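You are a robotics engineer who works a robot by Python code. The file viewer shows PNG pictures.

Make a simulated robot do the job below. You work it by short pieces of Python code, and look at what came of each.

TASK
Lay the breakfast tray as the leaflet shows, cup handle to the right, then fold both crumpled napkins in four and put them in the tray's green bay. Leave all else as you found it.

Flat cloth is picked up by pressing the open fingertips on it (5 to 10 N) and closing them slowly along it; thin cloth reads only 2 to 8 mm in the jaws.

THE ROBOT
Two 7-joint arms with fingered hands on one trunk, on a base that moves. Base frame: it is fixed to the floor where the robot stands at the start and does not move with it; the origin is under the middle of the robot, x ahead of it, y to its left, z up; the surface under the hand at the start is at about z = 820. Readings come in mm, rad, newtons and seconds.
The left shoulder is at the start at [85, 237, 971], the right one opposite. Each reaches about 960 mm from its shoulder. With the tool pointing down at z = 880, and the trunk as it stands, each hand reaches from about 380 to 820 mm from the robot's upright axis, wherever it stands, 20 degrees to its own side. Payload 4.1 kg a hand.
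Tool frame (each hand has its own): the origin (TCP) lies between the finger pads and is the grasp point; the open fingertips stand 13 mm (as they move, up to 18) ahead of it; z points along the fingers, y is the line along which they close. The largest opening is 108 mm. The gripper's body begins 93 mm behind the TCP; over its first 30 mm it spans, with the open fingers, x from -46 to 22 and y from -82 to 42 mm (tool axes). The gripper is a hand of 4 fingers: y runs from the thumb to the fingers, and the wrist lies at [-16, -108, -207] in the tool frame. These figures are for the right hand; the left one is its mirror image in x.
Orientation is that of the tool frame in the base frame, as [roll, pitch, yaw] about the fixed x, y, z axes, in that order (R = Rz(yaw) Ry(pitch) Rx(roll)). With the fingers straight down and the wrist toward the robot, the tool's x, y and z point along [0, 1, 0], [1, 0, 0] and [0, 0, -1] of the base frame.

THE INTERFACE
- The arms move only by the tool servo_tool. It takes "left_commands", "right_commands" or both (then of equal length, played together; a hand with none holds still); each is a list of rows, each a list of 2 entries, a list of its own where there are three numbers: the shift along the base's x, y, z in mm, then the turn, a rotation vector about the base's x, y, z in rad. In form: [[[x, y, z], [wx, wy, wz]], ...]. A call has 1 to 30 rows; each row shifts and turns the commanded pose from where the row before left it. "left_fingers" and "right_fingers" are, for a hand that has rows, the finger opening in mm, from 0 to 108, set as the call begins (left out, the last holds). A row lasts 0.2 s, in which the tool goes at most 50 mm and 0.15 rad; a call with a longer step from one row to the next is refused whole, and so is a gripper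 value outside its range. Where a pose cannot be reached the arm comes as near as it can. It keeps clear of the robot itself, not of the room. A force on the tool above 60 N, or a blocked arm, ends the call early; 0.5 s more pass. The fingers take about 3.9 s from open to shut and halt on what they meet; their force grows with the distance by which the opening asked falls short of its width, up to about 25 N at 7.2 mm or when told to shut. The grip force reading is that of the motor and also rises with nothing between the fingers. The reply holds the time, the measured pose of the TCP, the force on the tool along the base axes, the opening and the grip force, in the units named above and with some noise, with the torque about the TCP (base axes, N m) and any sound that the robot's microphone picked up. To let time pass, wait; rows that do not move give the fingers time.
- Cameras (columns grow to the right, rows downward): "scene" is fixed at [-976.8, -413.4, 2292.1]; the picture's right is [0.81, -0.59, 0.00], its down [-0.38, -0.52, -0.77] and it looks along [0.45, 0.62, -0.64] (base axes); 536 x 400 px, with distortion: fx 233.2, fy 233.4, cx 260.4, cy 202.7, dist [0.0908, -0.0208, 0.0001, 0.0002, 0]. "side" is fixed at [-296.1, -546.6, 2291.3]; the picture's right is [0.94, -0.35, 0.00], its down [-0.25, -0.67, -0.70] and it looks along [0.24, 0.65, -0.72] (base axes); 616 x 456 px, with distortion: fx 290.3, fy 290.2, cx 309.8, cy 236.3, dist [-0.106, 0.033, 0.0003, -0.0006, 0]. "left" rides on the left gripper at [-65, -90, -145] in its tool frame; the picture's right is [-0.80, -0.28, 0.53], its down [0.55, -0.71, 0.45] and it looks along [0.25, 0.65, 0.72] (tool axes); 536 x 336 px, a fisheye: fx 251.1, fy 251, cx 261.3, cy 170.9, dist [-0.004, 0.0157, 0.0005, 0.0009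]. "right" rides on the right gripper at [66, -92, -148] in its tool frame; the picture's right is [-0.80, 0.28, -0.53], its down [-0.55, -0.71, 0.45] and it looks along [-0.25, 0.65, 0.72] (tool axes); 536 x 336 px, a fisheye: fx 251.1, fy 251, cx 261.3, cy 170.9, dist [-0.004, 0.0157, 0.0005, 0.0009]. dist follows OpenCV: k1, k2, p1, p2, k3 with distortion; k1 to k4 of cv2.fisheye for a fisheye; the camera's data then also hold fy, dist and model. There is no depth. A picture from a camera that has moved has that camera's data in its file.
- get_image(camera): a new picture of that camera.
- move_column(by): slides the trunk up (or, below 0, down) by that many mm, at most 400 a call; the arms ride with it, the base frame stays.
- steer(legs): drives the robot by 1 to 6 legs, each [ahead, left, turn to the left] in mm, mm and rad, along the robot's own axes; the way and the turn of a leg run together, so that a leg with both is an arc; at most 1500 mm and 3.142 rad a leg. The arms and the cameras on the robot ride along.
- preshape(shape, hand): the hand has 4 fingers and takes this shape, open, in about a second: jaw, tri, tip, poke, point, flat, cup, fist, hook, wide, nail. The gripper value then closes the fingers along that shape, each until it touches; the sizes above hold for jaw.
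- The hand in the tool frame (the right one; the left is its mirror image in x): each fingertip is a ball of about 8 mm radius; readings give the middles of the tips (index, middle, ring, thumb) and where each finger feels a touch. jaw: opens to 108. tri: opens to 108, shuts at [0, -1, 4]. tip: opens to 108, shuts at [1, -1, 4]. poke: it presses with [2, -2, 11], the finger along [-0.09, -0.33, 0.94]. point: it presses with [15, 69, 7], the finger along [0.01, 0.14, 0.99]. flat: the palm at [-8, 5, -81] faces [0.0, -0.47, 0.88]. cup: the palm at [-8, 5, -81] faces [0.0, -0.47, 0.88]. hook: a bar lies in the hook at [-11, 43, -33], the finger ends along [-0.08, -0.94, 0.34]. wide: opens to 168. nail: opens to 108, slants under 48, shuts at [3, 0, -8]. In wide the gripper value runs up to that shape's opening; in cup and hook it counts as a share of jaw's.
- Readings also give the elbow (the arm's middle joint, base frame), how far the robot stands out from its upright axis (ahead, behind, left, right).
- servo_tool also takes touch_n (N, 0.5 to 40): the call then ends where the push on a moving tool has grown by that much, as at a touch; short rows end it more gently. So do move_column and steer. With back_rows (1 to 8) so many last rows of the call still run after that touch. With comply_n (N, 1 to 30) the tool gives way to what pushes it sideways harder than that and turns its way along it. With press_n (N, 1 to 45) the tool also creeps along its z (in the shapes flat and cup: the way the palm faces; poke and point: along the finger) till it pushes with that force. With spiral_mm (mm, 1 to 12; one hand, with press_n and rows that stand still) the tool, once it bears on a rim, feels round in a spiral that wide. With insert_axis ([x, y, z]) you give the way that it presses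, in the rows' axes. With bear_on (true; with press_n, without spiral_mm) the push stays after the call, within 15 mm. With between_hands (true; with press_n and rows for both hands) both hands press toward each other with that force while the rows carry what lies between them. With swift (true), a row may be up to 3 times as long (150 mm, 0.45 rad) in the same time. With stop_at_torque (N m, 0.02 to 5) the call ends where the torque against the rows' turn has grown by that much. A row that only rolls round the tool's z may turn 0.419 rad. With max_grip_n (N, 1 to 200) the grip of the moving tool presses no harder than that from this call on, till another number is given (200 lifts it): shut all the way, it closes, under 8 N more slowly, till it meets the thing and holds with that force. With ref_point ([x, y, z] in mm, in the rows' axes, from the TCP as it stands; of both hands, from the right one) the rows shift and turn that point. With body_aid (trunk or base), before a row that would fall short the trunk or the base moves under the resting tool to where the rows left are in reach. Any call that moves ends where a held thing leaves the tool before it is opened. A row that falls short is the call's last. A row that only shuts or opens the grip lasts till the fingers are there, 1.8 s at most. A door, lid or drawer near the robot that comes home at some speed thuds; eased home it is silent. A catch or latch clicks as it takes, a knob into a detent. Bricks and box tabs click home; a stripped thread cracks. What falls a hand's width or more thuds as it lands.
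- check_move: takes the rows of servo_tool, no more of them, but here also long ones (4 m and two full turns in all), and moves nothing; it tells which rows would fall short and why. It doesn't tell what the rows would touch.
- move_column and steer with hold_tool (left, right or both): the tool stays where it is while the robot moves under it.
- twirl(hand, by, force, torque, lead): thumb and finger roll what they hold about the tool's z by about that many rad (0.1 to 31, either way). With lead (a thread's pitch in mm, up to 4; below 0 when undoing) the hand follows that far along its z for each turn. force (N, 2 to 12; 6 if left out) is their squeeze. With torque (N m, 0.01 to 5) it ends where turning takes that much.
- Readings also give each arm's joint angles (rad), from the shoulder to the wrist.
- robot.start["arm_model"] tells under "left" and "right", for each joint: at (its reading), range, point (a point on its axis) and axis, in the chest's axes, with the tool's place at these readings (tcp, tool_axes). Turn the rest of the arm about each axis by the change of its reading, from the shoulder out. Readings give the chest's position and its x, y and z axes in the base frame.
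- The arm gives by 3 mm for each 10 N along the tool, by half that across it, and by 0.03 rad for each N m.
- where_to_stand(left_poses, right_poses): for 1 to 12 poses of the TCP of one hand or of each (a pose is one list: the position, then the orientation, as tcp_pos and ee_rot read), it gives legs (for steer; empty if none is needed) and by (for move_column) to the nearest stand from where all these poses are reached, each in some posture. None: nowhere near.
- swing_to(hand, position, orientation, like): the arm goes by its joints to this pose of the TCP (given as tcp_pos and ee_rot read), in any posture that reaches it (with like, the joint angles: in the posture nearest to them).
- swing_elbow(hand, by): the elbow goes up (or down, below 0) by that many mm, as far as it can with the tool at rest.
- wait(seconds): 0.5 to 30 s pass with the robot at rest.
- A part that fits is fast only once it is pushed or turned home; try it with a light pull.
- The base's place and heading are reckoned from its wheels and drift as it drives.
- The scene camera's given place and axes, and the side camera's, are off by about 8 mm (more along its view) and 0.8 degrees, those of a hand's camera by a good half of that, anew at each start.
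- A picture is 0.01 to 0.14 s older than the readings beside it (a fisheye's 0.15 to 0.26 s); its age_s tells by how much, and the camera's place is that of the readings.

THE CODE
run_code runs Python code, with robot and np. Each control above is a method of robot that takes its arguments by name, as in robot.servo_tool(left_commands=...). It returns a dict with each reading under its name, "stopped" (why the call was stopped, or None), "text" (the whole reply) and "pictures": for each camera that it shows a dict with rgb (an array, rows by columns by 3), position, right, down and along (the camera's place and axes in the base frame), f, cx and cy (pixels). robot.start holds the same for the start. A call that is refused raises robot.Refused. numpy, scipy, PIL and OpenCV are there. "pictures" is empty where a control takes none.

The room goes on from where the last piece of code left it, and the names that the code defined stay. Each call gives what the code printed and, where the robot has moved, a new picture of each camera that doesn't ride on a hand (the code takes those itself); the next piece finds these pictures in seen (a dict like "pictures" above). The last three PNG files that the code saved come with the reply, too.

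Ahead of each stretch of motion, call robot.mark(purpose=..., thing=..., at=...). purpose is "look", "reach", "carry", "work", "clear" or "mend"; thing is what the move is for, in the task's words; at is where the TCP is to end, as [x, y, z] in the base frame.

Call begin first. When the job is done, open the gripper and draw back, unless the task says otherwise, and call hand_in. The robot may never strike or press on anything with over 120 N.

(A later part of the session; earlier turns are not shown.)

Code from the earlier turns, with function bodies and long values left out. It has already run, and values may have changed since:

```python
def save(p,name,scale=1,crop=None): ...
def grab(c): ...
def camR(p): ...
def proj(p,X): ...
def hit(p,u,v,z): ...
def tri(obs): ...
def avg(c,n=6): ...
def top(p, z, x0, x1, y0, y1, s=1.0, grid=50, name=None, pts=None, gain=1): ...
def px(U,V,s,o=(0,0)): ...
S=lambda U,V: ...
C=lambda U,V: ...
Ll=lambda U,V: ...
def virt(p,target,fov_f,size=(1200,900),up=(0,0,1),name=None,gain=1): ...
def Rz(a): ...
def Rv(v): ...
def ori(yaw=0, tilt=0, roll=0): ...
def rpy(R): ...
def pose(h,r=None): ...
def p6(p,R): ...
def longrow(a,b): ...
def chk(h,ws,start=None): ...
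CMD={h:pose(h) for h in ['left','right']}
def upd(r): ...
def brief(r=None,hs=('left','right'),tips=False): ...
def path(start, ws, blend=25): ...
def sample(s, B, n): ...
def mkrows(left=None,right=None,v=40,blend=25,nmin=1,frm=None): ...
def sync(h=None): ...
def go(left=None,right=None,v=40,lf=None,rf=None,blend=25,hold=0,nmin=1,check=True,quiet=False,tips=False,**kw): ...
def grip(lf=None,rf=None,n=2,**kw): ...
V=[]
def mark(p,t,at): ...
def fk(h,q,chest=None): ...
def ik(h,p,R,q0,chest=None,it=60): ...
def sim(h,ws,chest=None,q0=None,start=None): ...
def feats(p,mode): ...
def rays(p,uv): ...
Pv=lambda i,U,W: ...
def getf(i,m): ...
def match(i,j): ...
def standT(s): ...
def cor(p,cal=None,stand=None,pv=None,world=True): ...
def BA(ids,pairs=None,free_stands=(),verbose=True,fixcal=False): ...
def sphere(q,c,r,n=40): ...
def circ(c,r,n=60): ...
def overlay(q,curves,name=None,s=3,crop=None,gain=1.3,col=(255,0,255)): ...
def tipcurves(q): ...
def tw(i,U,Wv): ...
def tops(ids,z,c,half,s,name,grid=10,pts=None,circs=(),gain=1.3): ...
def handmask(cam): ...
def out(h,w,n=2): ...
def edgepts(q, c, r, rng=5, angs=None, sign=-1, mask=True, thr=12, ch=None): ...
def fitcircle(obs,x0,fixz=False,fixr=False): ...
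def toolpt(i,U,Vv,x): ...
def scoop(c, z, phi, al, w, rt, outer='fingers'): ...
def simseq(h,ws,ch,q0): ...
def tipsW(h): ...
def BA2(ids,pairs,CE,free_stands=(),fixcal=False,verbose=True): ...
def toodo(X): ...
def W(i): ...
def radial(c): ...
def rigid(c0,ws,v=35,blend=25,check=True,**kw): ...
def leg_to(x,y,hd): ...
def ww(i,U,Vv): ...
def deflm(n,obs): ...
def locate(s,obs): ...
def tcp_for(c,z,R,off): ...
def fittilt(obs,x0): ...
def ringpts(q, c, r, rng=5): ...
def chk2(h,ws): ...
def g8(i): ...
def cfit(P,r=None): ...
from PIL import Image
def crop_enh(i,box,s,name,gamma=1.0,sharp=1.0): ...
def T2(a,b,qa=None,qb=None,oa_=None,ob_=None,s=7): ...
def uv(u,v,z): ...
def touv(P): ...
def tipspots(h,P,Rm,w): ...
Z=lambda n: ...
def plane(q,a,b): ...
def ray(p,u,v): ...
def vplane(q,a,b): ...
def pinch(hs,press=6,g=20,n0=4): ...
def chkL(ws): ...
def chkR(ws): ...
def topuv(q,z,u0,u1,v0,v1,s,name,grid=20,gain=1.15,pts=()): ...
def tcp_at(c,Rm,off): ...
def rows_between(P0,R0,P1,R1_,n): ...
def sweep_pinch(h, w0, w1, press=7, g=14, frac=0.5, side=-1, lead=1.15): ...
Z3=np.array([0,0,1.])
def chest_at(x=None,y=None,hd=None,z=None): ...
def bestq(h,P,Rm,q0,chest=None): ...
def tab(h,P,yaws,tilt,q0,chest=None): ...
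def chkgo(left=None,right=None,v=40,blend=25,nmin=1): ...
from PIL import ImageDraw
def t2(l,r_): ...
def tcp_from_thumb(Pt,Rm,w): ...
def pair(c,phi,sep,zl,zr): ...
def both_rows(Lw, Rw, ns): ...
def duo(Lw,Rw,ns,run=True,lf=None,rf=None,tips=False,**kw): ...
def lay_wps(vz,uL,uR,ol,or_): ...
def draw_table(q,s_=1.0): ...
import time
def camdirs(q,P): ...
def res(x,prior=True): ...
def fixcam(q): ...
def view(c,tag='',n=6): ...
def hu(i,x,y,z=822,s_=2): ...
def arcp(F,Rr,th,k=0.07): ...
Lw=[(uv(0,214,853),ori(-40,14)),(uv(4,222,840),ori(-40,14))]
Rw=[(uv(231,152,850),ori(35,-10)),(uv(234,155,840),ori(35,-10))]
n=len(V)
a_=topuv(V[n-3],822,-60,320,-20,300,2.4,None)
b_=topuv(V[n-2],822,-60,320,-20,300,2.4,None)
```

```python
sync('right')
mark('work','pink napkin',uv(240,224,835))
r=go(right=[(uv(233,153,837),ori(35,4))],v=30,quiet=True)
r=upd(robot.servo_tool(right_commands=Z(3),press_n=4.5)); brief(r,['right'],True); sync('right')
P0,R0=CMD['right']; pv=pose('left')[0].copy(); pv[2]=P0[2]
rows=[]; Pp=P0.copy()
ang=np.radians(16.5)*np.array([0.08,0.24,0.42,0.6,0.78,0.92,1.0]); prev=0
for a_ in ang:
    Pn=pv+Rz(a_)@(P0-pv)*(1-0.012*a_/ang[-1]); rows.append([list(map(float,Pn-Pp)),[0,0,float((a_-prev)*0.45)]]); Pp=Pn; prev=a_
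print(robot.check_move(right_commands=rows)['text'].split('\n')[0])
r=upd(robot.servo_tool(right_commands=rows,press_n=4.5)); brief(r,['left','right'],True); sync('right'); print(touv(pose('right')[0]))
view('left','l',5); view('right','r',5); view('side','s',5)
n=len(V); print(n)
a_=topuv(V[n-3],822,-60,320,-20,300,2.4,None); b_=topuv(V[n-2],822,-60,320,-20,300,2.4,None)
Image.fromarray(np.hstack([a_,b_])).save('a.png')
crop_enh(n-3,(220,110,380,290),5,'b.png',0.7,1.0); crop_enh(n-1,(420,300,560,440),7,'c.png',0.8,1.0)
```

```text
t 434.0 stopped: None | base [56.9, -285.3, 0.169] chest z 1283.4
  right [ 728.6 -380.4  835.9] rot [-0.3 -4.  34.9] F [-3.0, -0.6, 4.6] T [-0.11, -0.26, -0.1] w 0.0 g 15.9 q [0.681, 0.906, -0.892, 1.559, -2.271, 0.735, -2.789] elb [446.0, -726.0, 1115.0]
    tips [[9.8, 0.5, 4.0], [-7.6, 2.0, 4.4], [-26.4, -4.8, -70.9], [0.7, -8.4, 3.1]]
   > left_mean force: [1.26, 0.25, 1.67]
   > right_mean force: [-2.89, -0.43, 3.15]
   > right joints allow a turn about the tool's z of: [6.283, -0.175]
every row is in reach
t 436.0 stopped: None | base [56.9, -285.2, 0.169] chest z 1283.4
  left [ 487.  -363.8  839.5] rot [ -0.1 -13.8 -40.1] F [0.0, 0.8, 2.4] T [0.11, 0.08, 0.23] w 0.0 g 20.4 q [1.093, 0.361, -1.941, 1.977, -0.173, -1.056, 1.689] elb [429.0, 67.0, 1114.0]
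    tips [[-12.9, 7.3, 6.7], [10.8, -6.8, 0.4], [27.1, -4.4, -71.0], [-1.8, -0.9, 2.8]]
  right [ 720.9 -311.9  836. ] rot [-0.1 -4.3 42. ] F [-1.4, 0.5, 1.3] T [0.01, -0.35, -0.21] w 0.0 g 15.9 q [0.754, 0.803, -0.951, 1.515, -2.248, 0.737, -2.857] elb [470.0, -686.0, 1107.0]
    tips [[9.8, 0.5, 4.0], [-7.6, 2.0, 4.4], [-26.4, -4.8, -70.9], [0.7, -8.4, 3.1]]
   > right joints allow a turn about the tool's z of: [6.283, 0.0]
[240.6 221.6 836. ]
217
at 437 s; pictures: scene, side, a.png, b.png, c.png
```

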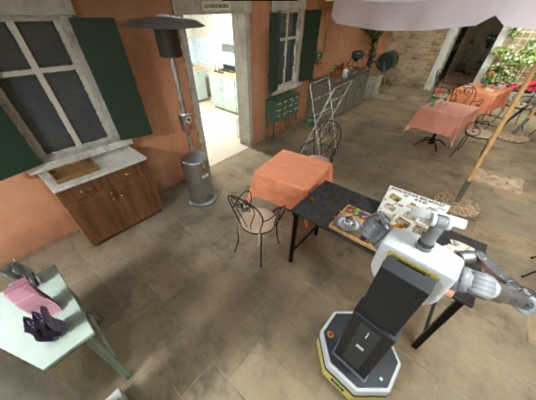

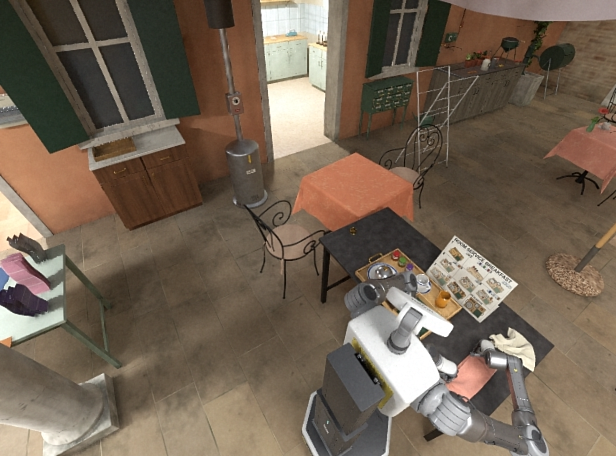

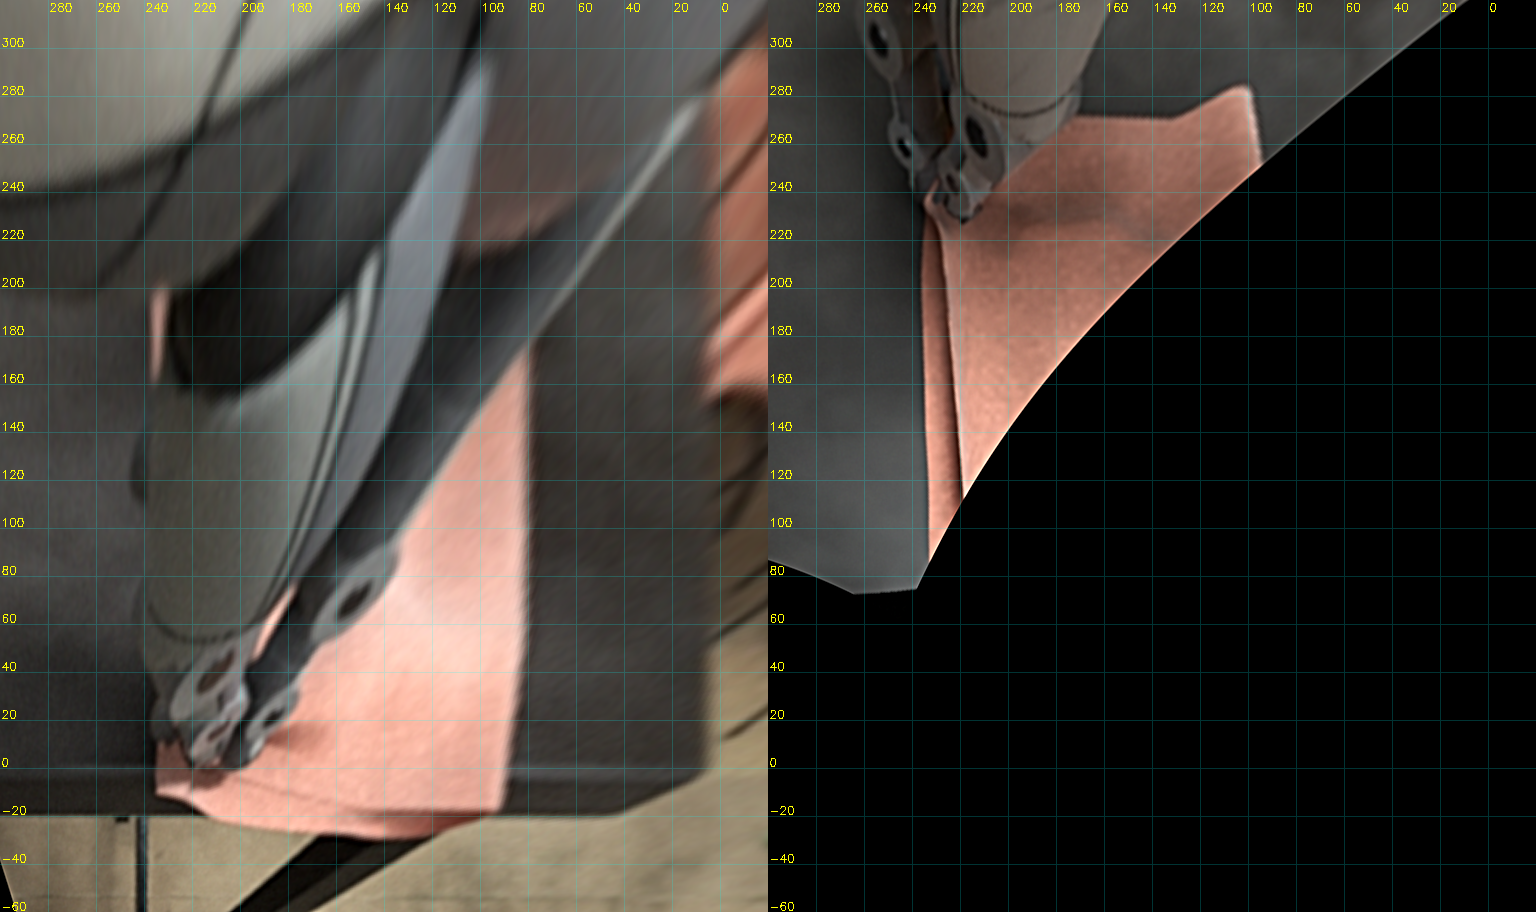

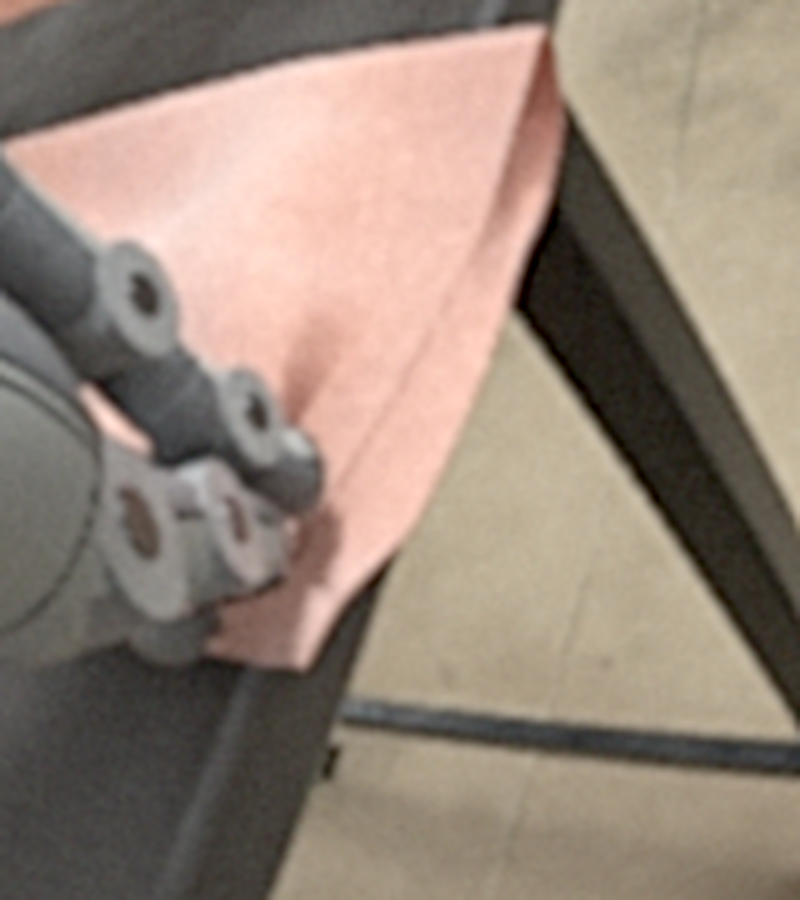

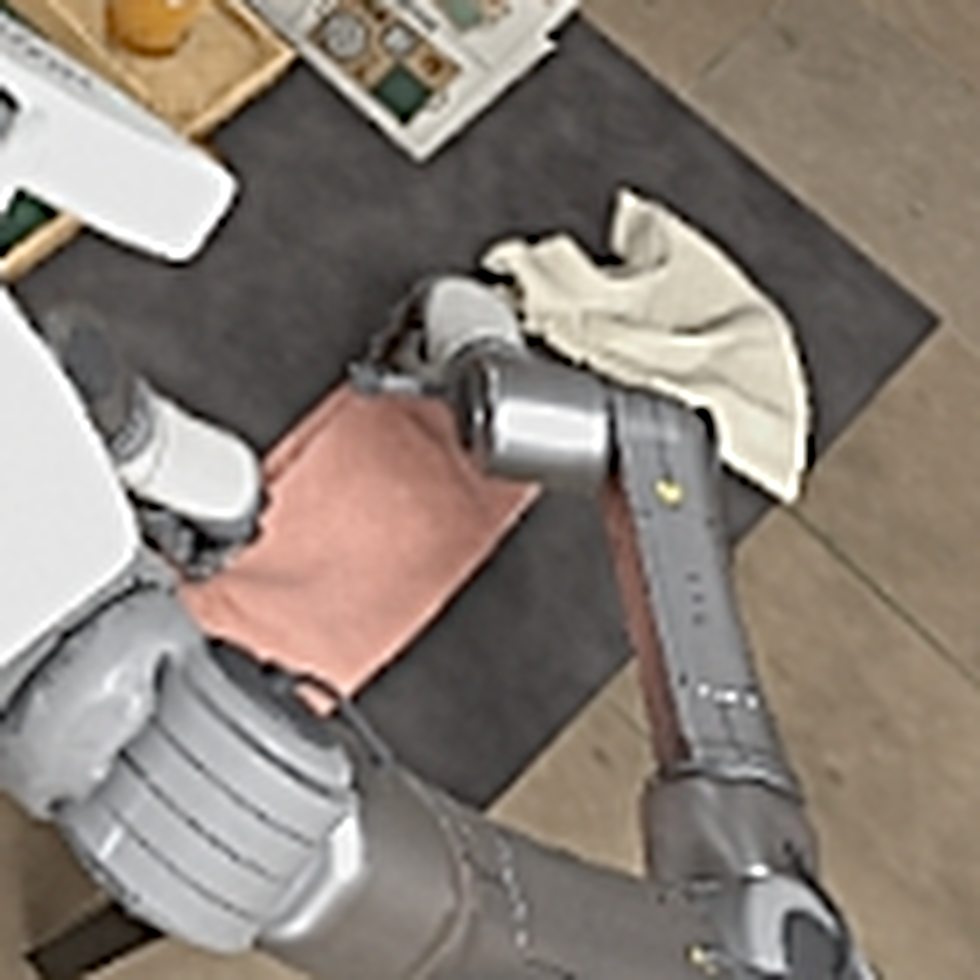

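```python
sync()
Pl,Rl=CMD['left']; Pr,Rr_=CMD['right']
def hd(y): return np.array([np.cos(np.radians(y)),np.sin(np.radians(y)),0])
Lw=[(Pl+0*Z3-2*hd(-40),Rl),(Pl-1*Z3-30*hd(-45),Rl)]
Rw=[(Pr+4*Z3+4*hd(50),ori(42,2)),(Pr+4*Z3+46*hd(45),ori(40,2))]
mark('clear','pink napkin',Rw[-1][0])
r=duo(Lw,Rw,[3,4],lf=20,rf=20,tips=True)
Lw=[(uv(-22,238,862),ori(-32,18)),(uv(-20,232,880),ori(-22,24)),(uv(-16,228,884),ori(-15,27)),(uv(-14,226,884),ori(-13,28))]
Rw=[(uv(262,232,880),ori(39,4)),(uv(170,160,905),ori(38,12)),(uv(60,112,900),ori(38,22)),(uv(-12,96,884),ori(38,28))]
duo(Lw,Rw,[2,3,3,3],run=False)
mark('reach','pink napkin',Rw[-1][0])
r=duo(Lw,Rw,[2,3,3,3],lf=56,rf=56,tips=True)
view('left','l',5); view('right','r',5); view('side','s',5)
n=len(V); print(n)
save(V[n-3],'a.png',2); save(V[n-2],'b.png',2); crop_enh(n-1,(420,300,560,440),7,'c.png',0.8,1.0)
```

```text
t 439.5 stopped: None | base [56.9, -285.3, 0.169] chest z 1283.2
  left [ 465.8 -342.3  838.2] rot [ -0.1 -13.8 -40.2] F [0.0, -0.5, 0.9] T [0.37, 0.0, 0.11] w 19.5 g 0.0 q [1.059, 0.41, -1.967, 2.046, -0.227, -1.091, 1.686] elb [418.0, 87.0, 1108.0]
    tips [[-9.2, 17.9, 3.3], [9.0, 16.9, 2.9], [27.0, -8.1, -60.3], [-0.3, -16.8, 2.8]]
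  right [ 753.  -278.9  837.5] rot [ 0.  -1.7 40.3] F [-1.0, 1.9, -3.1] T [-0.11, -0.37, -0.17] w 21.8 g 0.0 q [0.92, 0.73, -1.1, 1.353, -2.176, 0.721, -2.803] elb [508.0, -641.0, 1134.0]
    tips [[9.2, 17.4, 3.4], [-9.0, 18.6, 3.7], [-27.4, -7.6, -60.1], [-0.4, -18.0, 3.5]]
   > left joints allow a turn about the tool's z of: [3.142, -1.396]
   > right joints allow a turn about the tool's z of: [2.618, 0.0]
  uv left [-15.1 246.7 838.2] err [ 0.   0.3 -0.3]
  uv right [279.  246.9 837.5] err [-0.4  0.5 -2.5]
n 11 {'left': (np.float64(14.4), np.float64(0.091)), 'right': (np.float64(50.1), np.float64(0.066))} sep [294, 295, 288, 268, 234, 202, 171, 147, 135, 130, 130, 130]
every row is in reach
t 442.3 stopped: None | base [56.9, -285.3, 0.169] chest z 1282.0
  left [ 470.7 -361.7  884.4] rot [ -0.1 -28.2 -13.2] F [-0.6, 2.0, 3.1] T [0.0, 0.41, -0.09] w 55.9 g 0.0 q [0.89, 0.202, -1.908, 2.009, -0.424, -1.703, 1.813] elb [386.0, 19.0, 1035.0]
    tips [[-9.6, 36.5, 3.8], [9.4, 36.2, 4.2], [27.0, -8.1, -60.3], [2.6, -35.8, 3.1]]
  right [ 500.6 -489.2  881.4] rot [ -0.5 -28.   38.4] F [-1.7, -0.5, -2.6] T [0.54, -0.51, 0.15] w 54.4 g 0.1 q [-0.353, 1.187, -0.267, 2.262, -2.8, 0.269, -2.552] elb [165.0, -867.0, 1137.0]
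    tips [[8.6, 36.0, 4.6], [-8.8, 35.4, 3.5], [-27.4, -7.6, -60.1], [-4.1, -35.4, 3.0]]
   > left joints allow a turn about the tool's z of: [2.618, -0.873]
   > right joints allow a turn about the tool's z of: [1.047, -1.222]
  uv left [-14.5 226.7 884.4] err [-0.6  0.6  0.4]
  uv right [-12.6  95.7 881.4] err [-0.6 -0.4 -2.6]
220
at 442 s; pictures: scene, side, a.png, b.png, c.png
```

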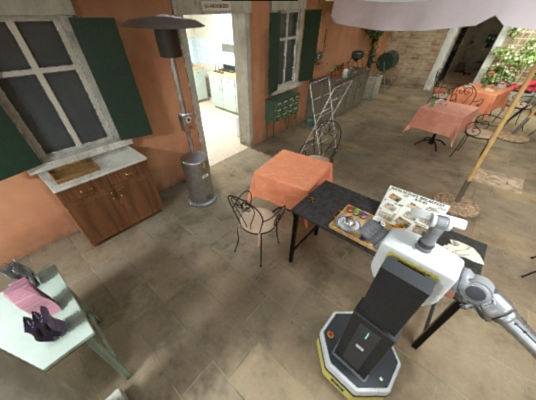

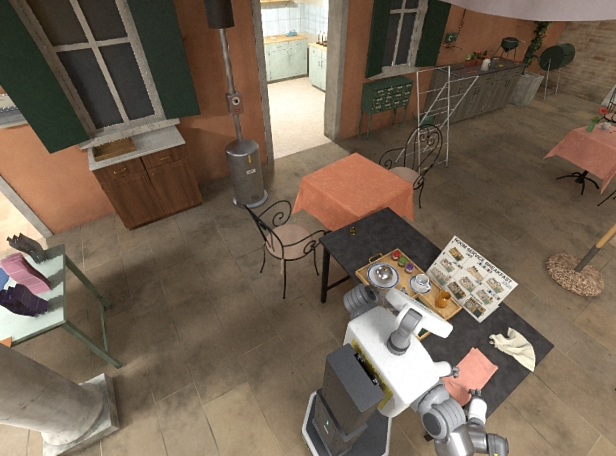

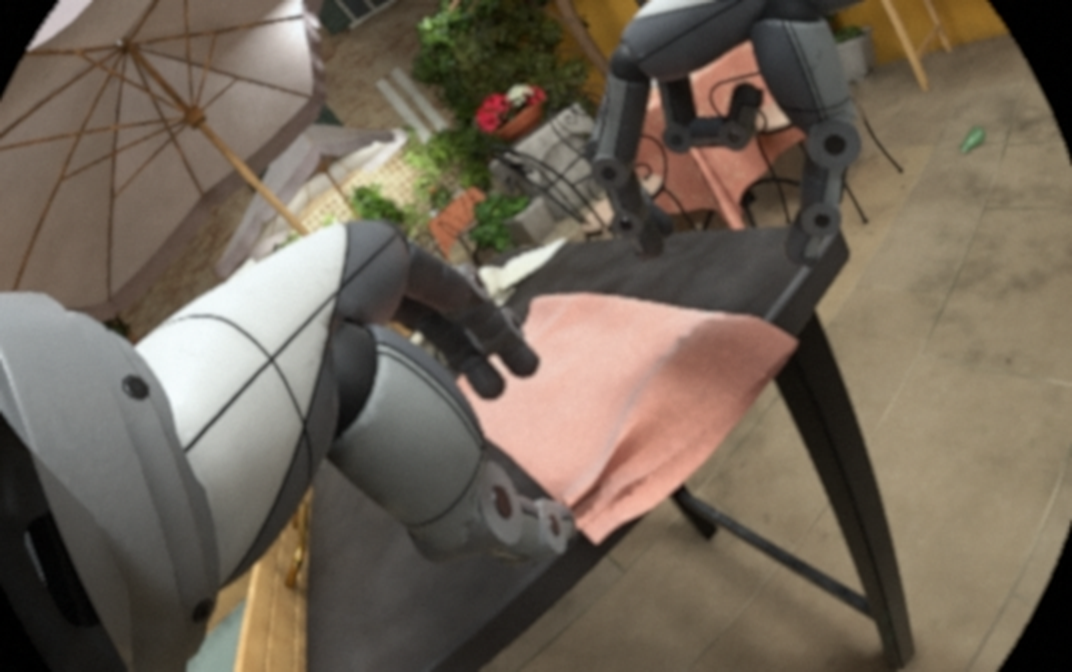

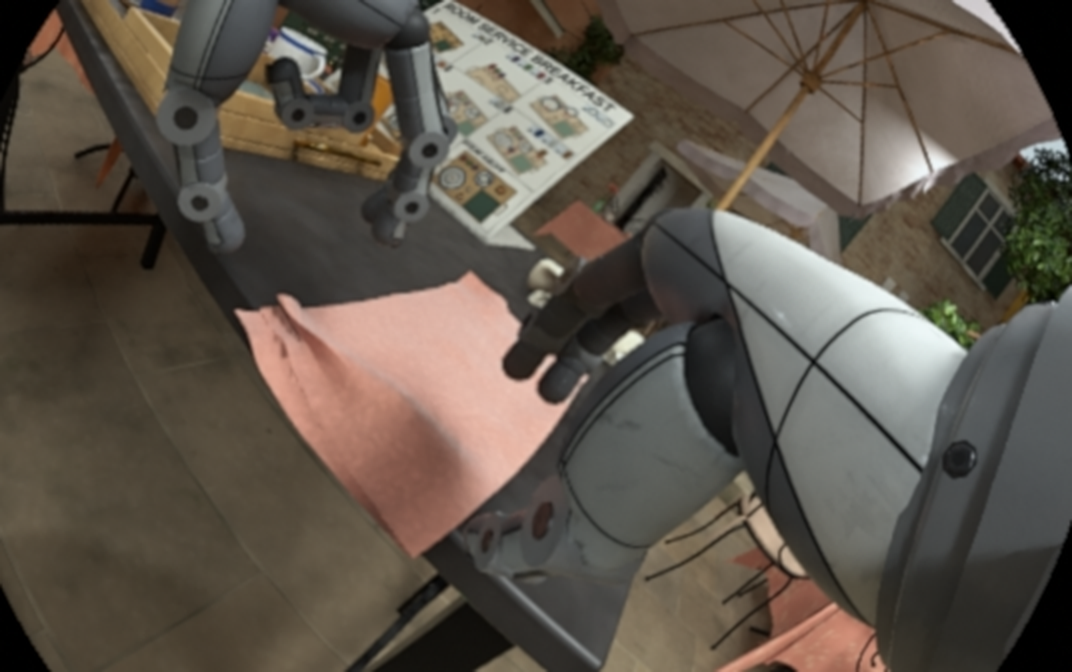

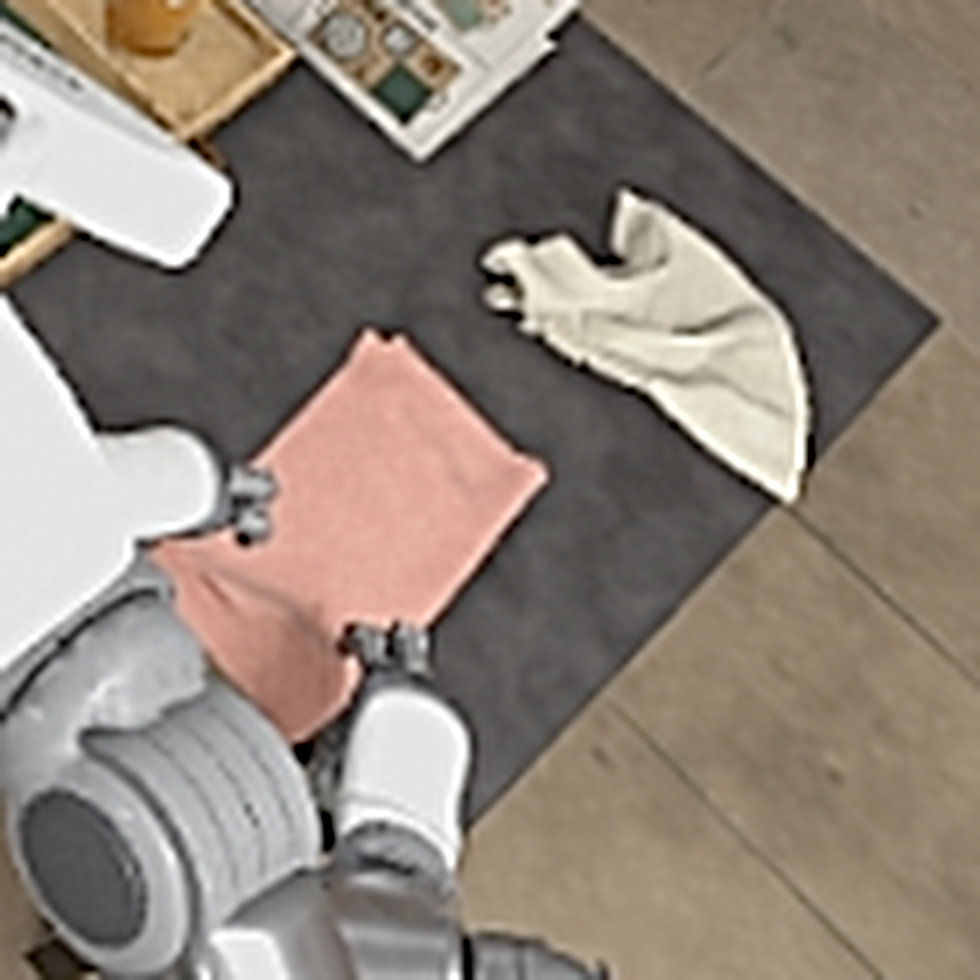

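```python
def tr(i,l,j,r_,s_=2):
    X,e=tri([(V[i],(l[0]+.5)/s_-.5,(l[1]+.5)/s_-.5),(V[j],(r_[0]+.5)/s_-.5,(r_[1]+.5)/s_-.5)]); return np.round(touv(X),1),np.round(np.abs(e).max(),1)
view('left','l',14); view('right','r',14); n=len(V); print(n)
print('D',tr(217,(598,545),218,(234,311)),'fold',tr(217,(799,343),218,(414,556)),'A?',tr(217,(570,506),218,(283,295)))
crop_enh(n-2,(260,140,410,290),7,'a.png',0.8,1.5); crop_enh(n-1,(100,130,250,290),7,'b.png',0.8,1.5)
```

```text
222
D (array([-19.5, 238.4, 821.2]), np.float64(0.2)) fold (array([-21.4,  94.6, 809.7]), np.float64(0.3)) A? (array([  4.6, 234.3, 831.5]), np.float64(0.9))
at 442 s; pictures: a.png, b.png
```

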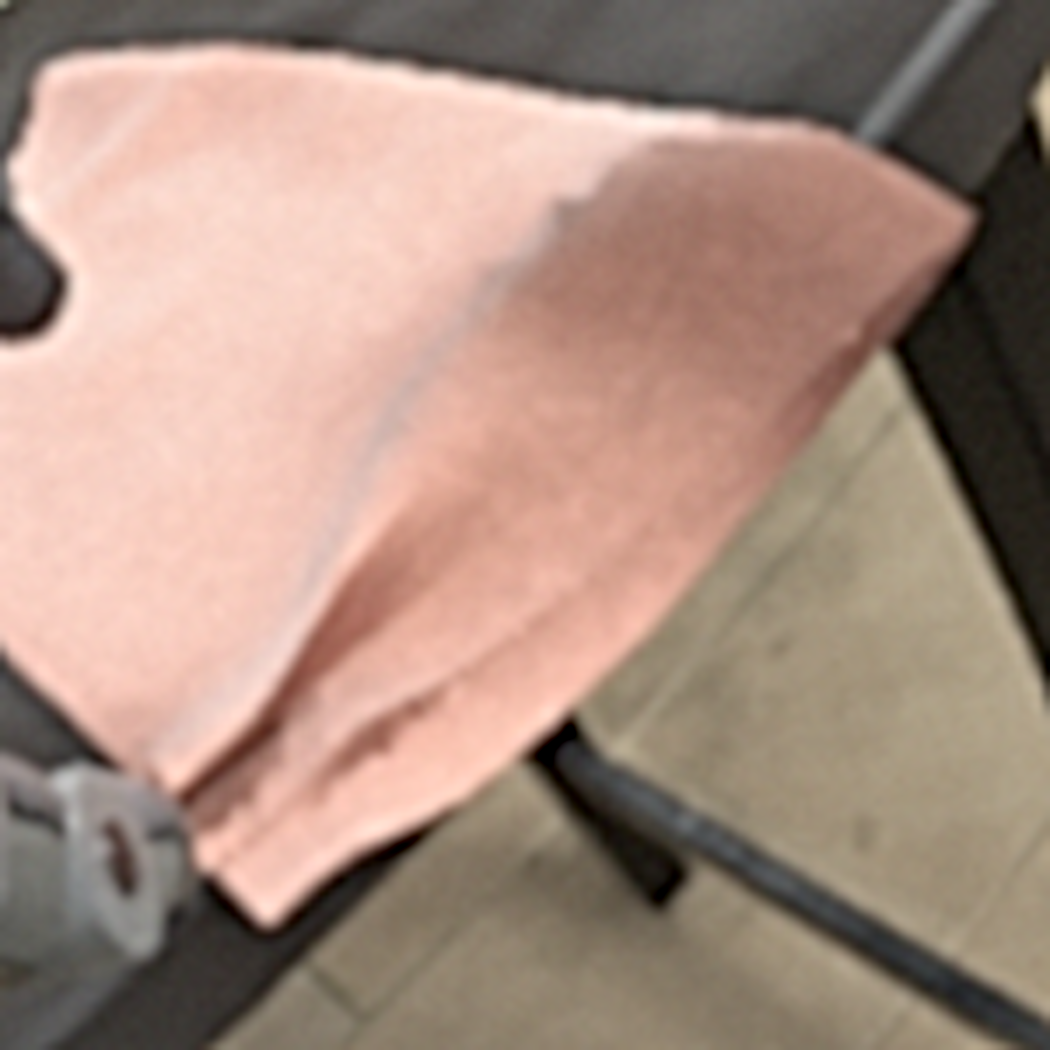

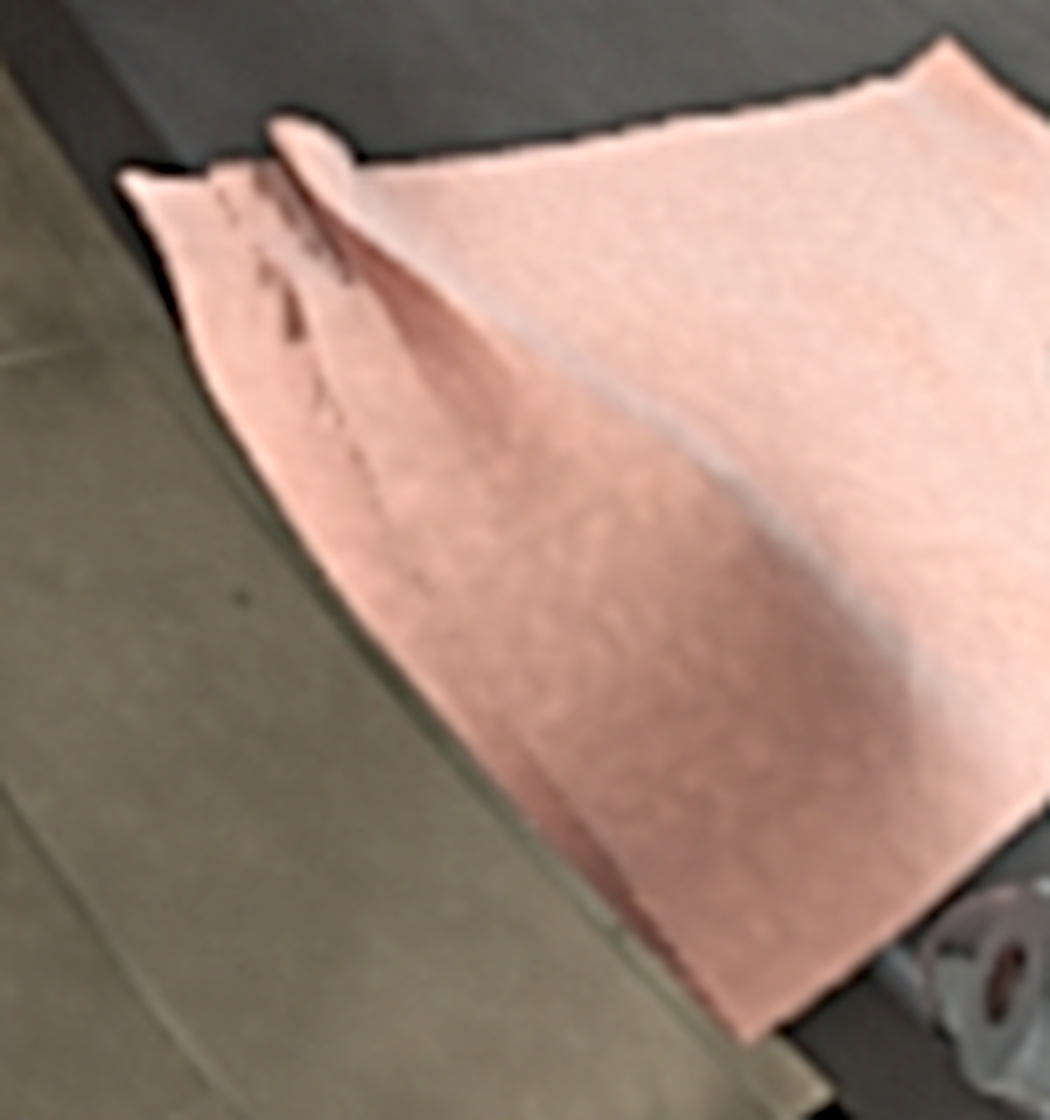

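```python
sync()
RL=ori(-13,28); RR=ori(38,28)
def tft(h,Pt,Rm,w):
    s_=1 if h=='right' else -1
    return Pt-Rm@np.array([-3*s_*min(1,w/50),-w/2-(8 if w>35 else 4.5),3])
wl,wr=62,80
Lw=[(tft('left',uv(-42,235,840),RL,wl),RL),(tft('left',uv(-38,233,803),RL,wl),RL),(tft('left',uv(-13,223,801),RL,wl),RL)]
Rw=[(tft('right',uv(-44,93,835),RR,wr),RR),(tft('right',uv(-40,95,795),RR,wr),RR),(tft('right',uv(-13,107,793),RR,wr),RR)]
print([np.round(touv(w[0])) for w in Lw+Rw])
duo(Lw,Rw,[3,3,4],run=False)
mark('reach','pink napkin',Rw[-1][0])
r=duo(Lw,Rw,[3,3,4],lf=wl,rf=wr,tips=True)
for h in ('left','right'): print(h,[np.round(touv(t),1) for t in tipsW(h)])
time.sleep(0.4)
view('left','l',6); view('right','r',6)
n=len(V); print(n)
save(V[n-2],'a.png',2); save(V[n-1],'b.png',2)
```

```text
[array([-14., 218., 861.]), array([-10., 216., 824.]), array([ 16., 206., 822.]), array([ -8., 113., 860.]), array([ -4., 115., 820.]), array([ 23., 127., 818.])]
n 10 {'left': (np.float64(17.3), np.float64(0.002)), 'right': (np.float64(19.1), np.float64(0.003))} sep [130, 124, 112, 105, 103, 102, 100, 95, 89, 82, 79]
every row is in reach
t 444.8 stopped: None | base [56.9, -285.2, 0.169] chest z 1282.4
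  left [ 504.4 -375.8  821.5] rot [ -0.  -28.  -12.8] F [-0.7, 3.1, 2.0] T [-0.22, 0.32, -0.26] w 61.2 g 0.0 q [0.857, 0.166, -1.92, 1.763, -0.435, -1.532, 1.899] elb [377.0, 7.0, 1023.0]
    tips [[-9.2, 37.7, 4.0], [9.0, 38.8, 4.1], [27.0, -8.1, -60.3], [4.3, -39.9, 3.2]]
  right [ 527.6 -450.5  818.3] rot [  0.2 -27.8  38.1] F [-0.4, -0.1, -2.8] T [0.36, -0.44, 0.15] w 79.6 g 0.1 q [-0.195, 1.011, -0.438, 2.08, -2.808, 0.262, -2.672] elb [189.0, -829.0, 1068.0]
    tips [[9.1, 47.8, 5.0], [-9.1, 47.1, 4.0], [-27.4, -7.6, -60.1], [-4.7, -47.9, 2.7]]
   > left joints allow a turn about the tool's z of: [2.967, -1.047]
   > right joints allow a turn about the tool's z of: [0.873, -1.222]
  uv left [ 15.4 205.7 821.5] err [-0.  -0.5 -0.5]
  uv right [ 22.  127.7 818.3] err [-0.7  0.2  0.1]
left [array([ 43.3, 182.4, 835.7]), array([ 52. , 198.4, 836.1]), array([ -5.1, 245.2, 870.9]), array([-13.3, 223.9, 799.9])]
right [array([ 58.3, 155.3, 836.2]), array([ 65.2, 138.4, 836.7]), array([  2.7,  87.8, 867.8]), array([-13. , 105.7, 793.5])]
224
at 445 s; pictures: scene, side, a.png, b.png
```

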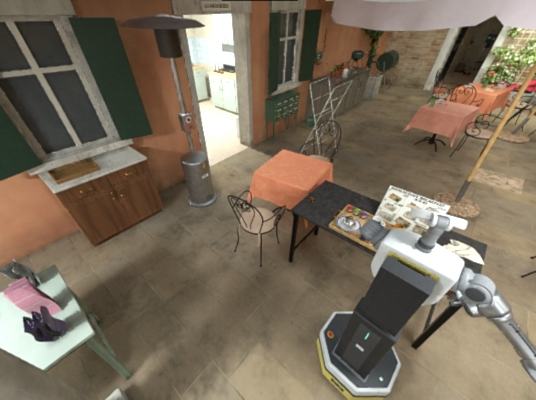

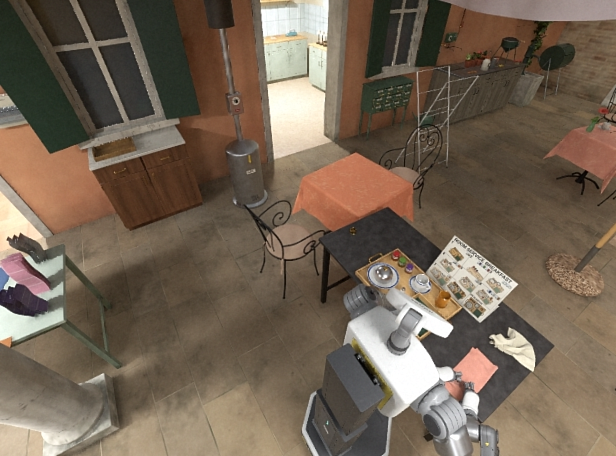

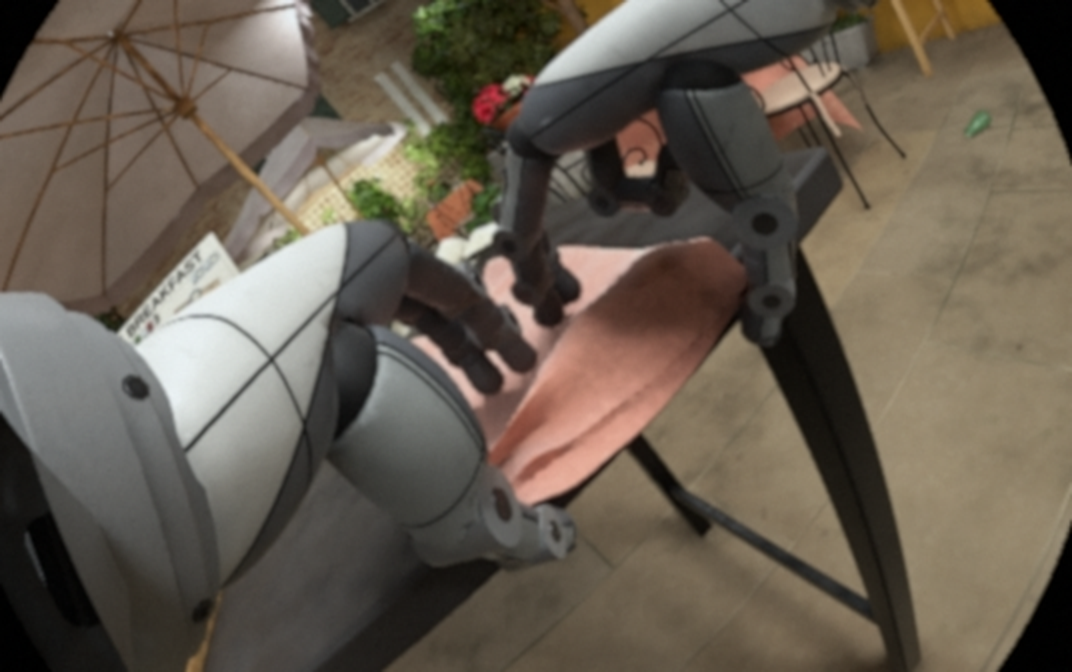

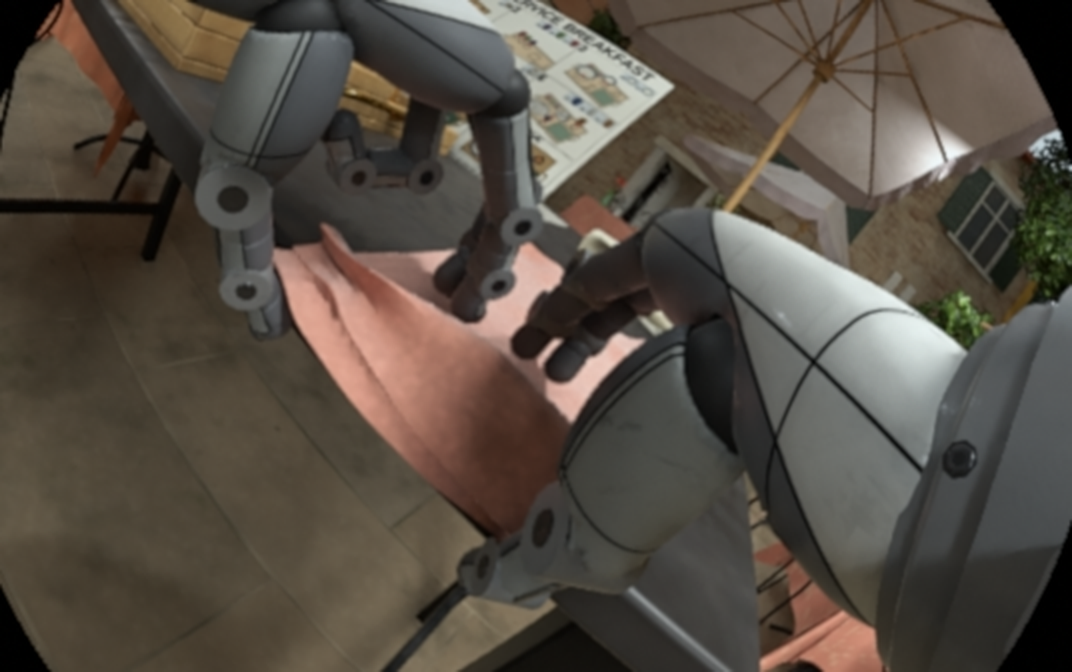

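```python
view('left','l',14); view('right','r',14); n=len(V); print(n)
def mk(i,box,s_,nm,pts,g=0.6):
    crop_enh(i,box,s_,nm,g,1.5); im=Image.open(nm); d=ImageDraw.Draw(im)
    for t in pts:
        q_=(proj(V[i],t)-box[:2]+.5)*s_; d.ellipse([q_[0]-4,q_[1]-4,q_[0]+4,q_[1]+4],outline='lime')
    for v_ in range(60,260,10):
        q_=(proj(V[i],uv(0,v_,820))-box[:2]+.5)*s_; d.ellipse([q_[0]-2,q_[1]-2,q_[0]+2,q_[1]+2],fill='red')
    im.save(nm)
TP=[tipsW(h)[k] for h in ('left','right') for k in (0,1,3)]
mk(n-2,(230,100,410,290),6,'a.png',TP); mk(n-1,(100,100,310,310),5,'b.png',TP)
```

```text
226
at 445 s; pictures: a.png, b.png
```

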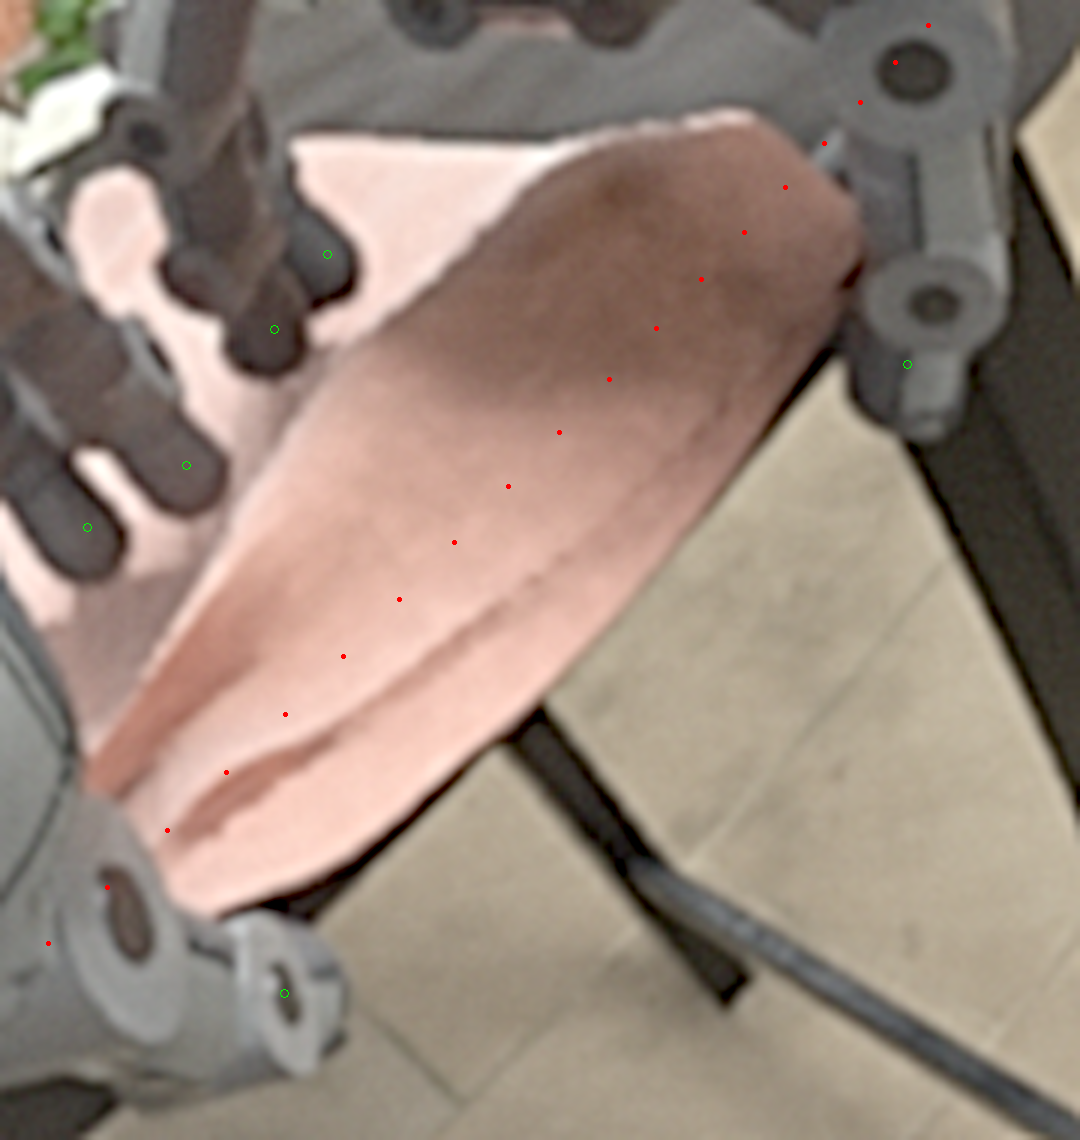

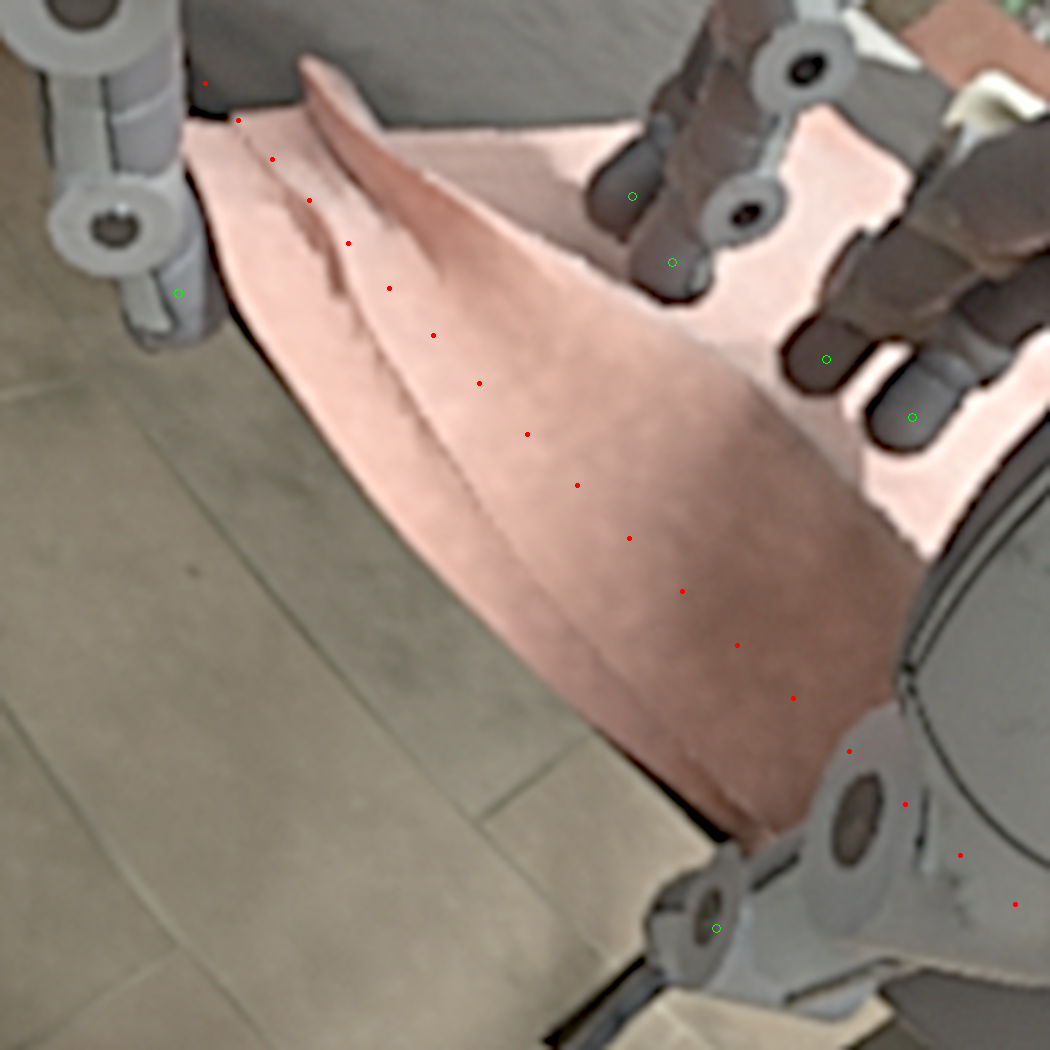

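```python
PL1=tft('left',uv(-13.5,223,819),RL,24); PR1=tft('right',uv(-13.5,106,820),RR,24)
Lw=[(PL1,RL),(PL1,RL)]
Rw=[(CMD['right'][0]*0.3+PR1*0.7,RR),(PR1,RR)]
mark('work','pink napkin',PR1)
r=duo(Lw,Rw,[6,3],lf=24,rf=24,tips=True)
time.sleep(0.6)
r=upd(robot.wait(seconds=0.5))
for h in ('left','right'): print(h,[np.round(touv(t),1) for t in tipsW(h)])
view('left','l',8); view('right','r',8); n=len(V); print(n)
TP=[tipsW(h)[k] for h in ('left','right') for k in (0,1,3)]
mk(n-2,(220,80,410,280),5,'a.png',TP); mk(n-1,(100,90,310,300),5,'b.png',TP)
```

```text
t 447.2 stopped: stopped in row 9 (left hand): the held thing left the tool; the commanded pose is now the measured one | base [56.9, -285.2, 0.169] chest z 1283.2
  left [ 485.1 -369.6  828.9] rot [ -0.  -28.  -12.8] F [1.2, 3.2, 2.5] T [-0.04, 0.5, -0.43] w 20.7 g 0.1 q [0.846, 0.176, -1.939, 1.822, -0.452, -1.587, 1.892] elb [373.0, 11.0, 1022.0]
    tips [[-10.3, 19.5, 4.0], [9.1, 17.3, 4.1], [26.9, -6.9, -61.8], [0.9, -19.1, 2.9]]
  right [ 507.4 -469.7  830.4] rot [  0.2 -27.8  38.1] F [1.1, 0.1, -1.4] T [0.17, -0.16, 0.17] w 14.8 g 1.3 q [-0.281, 1.059, -0.382, 2.131, -2.805, 0.23, -2.66] elb [168.0, -843.0, 1090.0]
    tips [[7.6, 11.2, 3.0], [-10.2, 11.4, 3.3], [-26.9, -4.9, -69.6], [0.2, -14.2, 1.7]]
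   > left joints allow a turn about the tool's z of: [2.793, -1.047]
   > right joints allow a turn about the tool's z of: [0.873, -1.222]
   > stopped in row 9 (left hand): the held thing left the tool; the commanded pose is now the measured one
  uv left [ -2.1 215.9 828.9] err [ 0.2 -0.1 -0.5]
  uv right [ -1.8 113.3 830.4] err [0.4 0.4 0. ]
left [array([ 11.1, 198.3, 835.1]), array([ 18.6, 217.2, 834.7]), array([-22.8, 255.7, 878. ]), array([-16.5, 223.7, 817.4])]
right [array([ 11. , 128.9, 835.8]), array([ 20.7, 112.6, 836.1]), array([-22.1,  73.8, 879.5]), array([-15.8, 105.2, 819. ])]
228
at 448 s; pictures: scene, side, a.png, b.png
```

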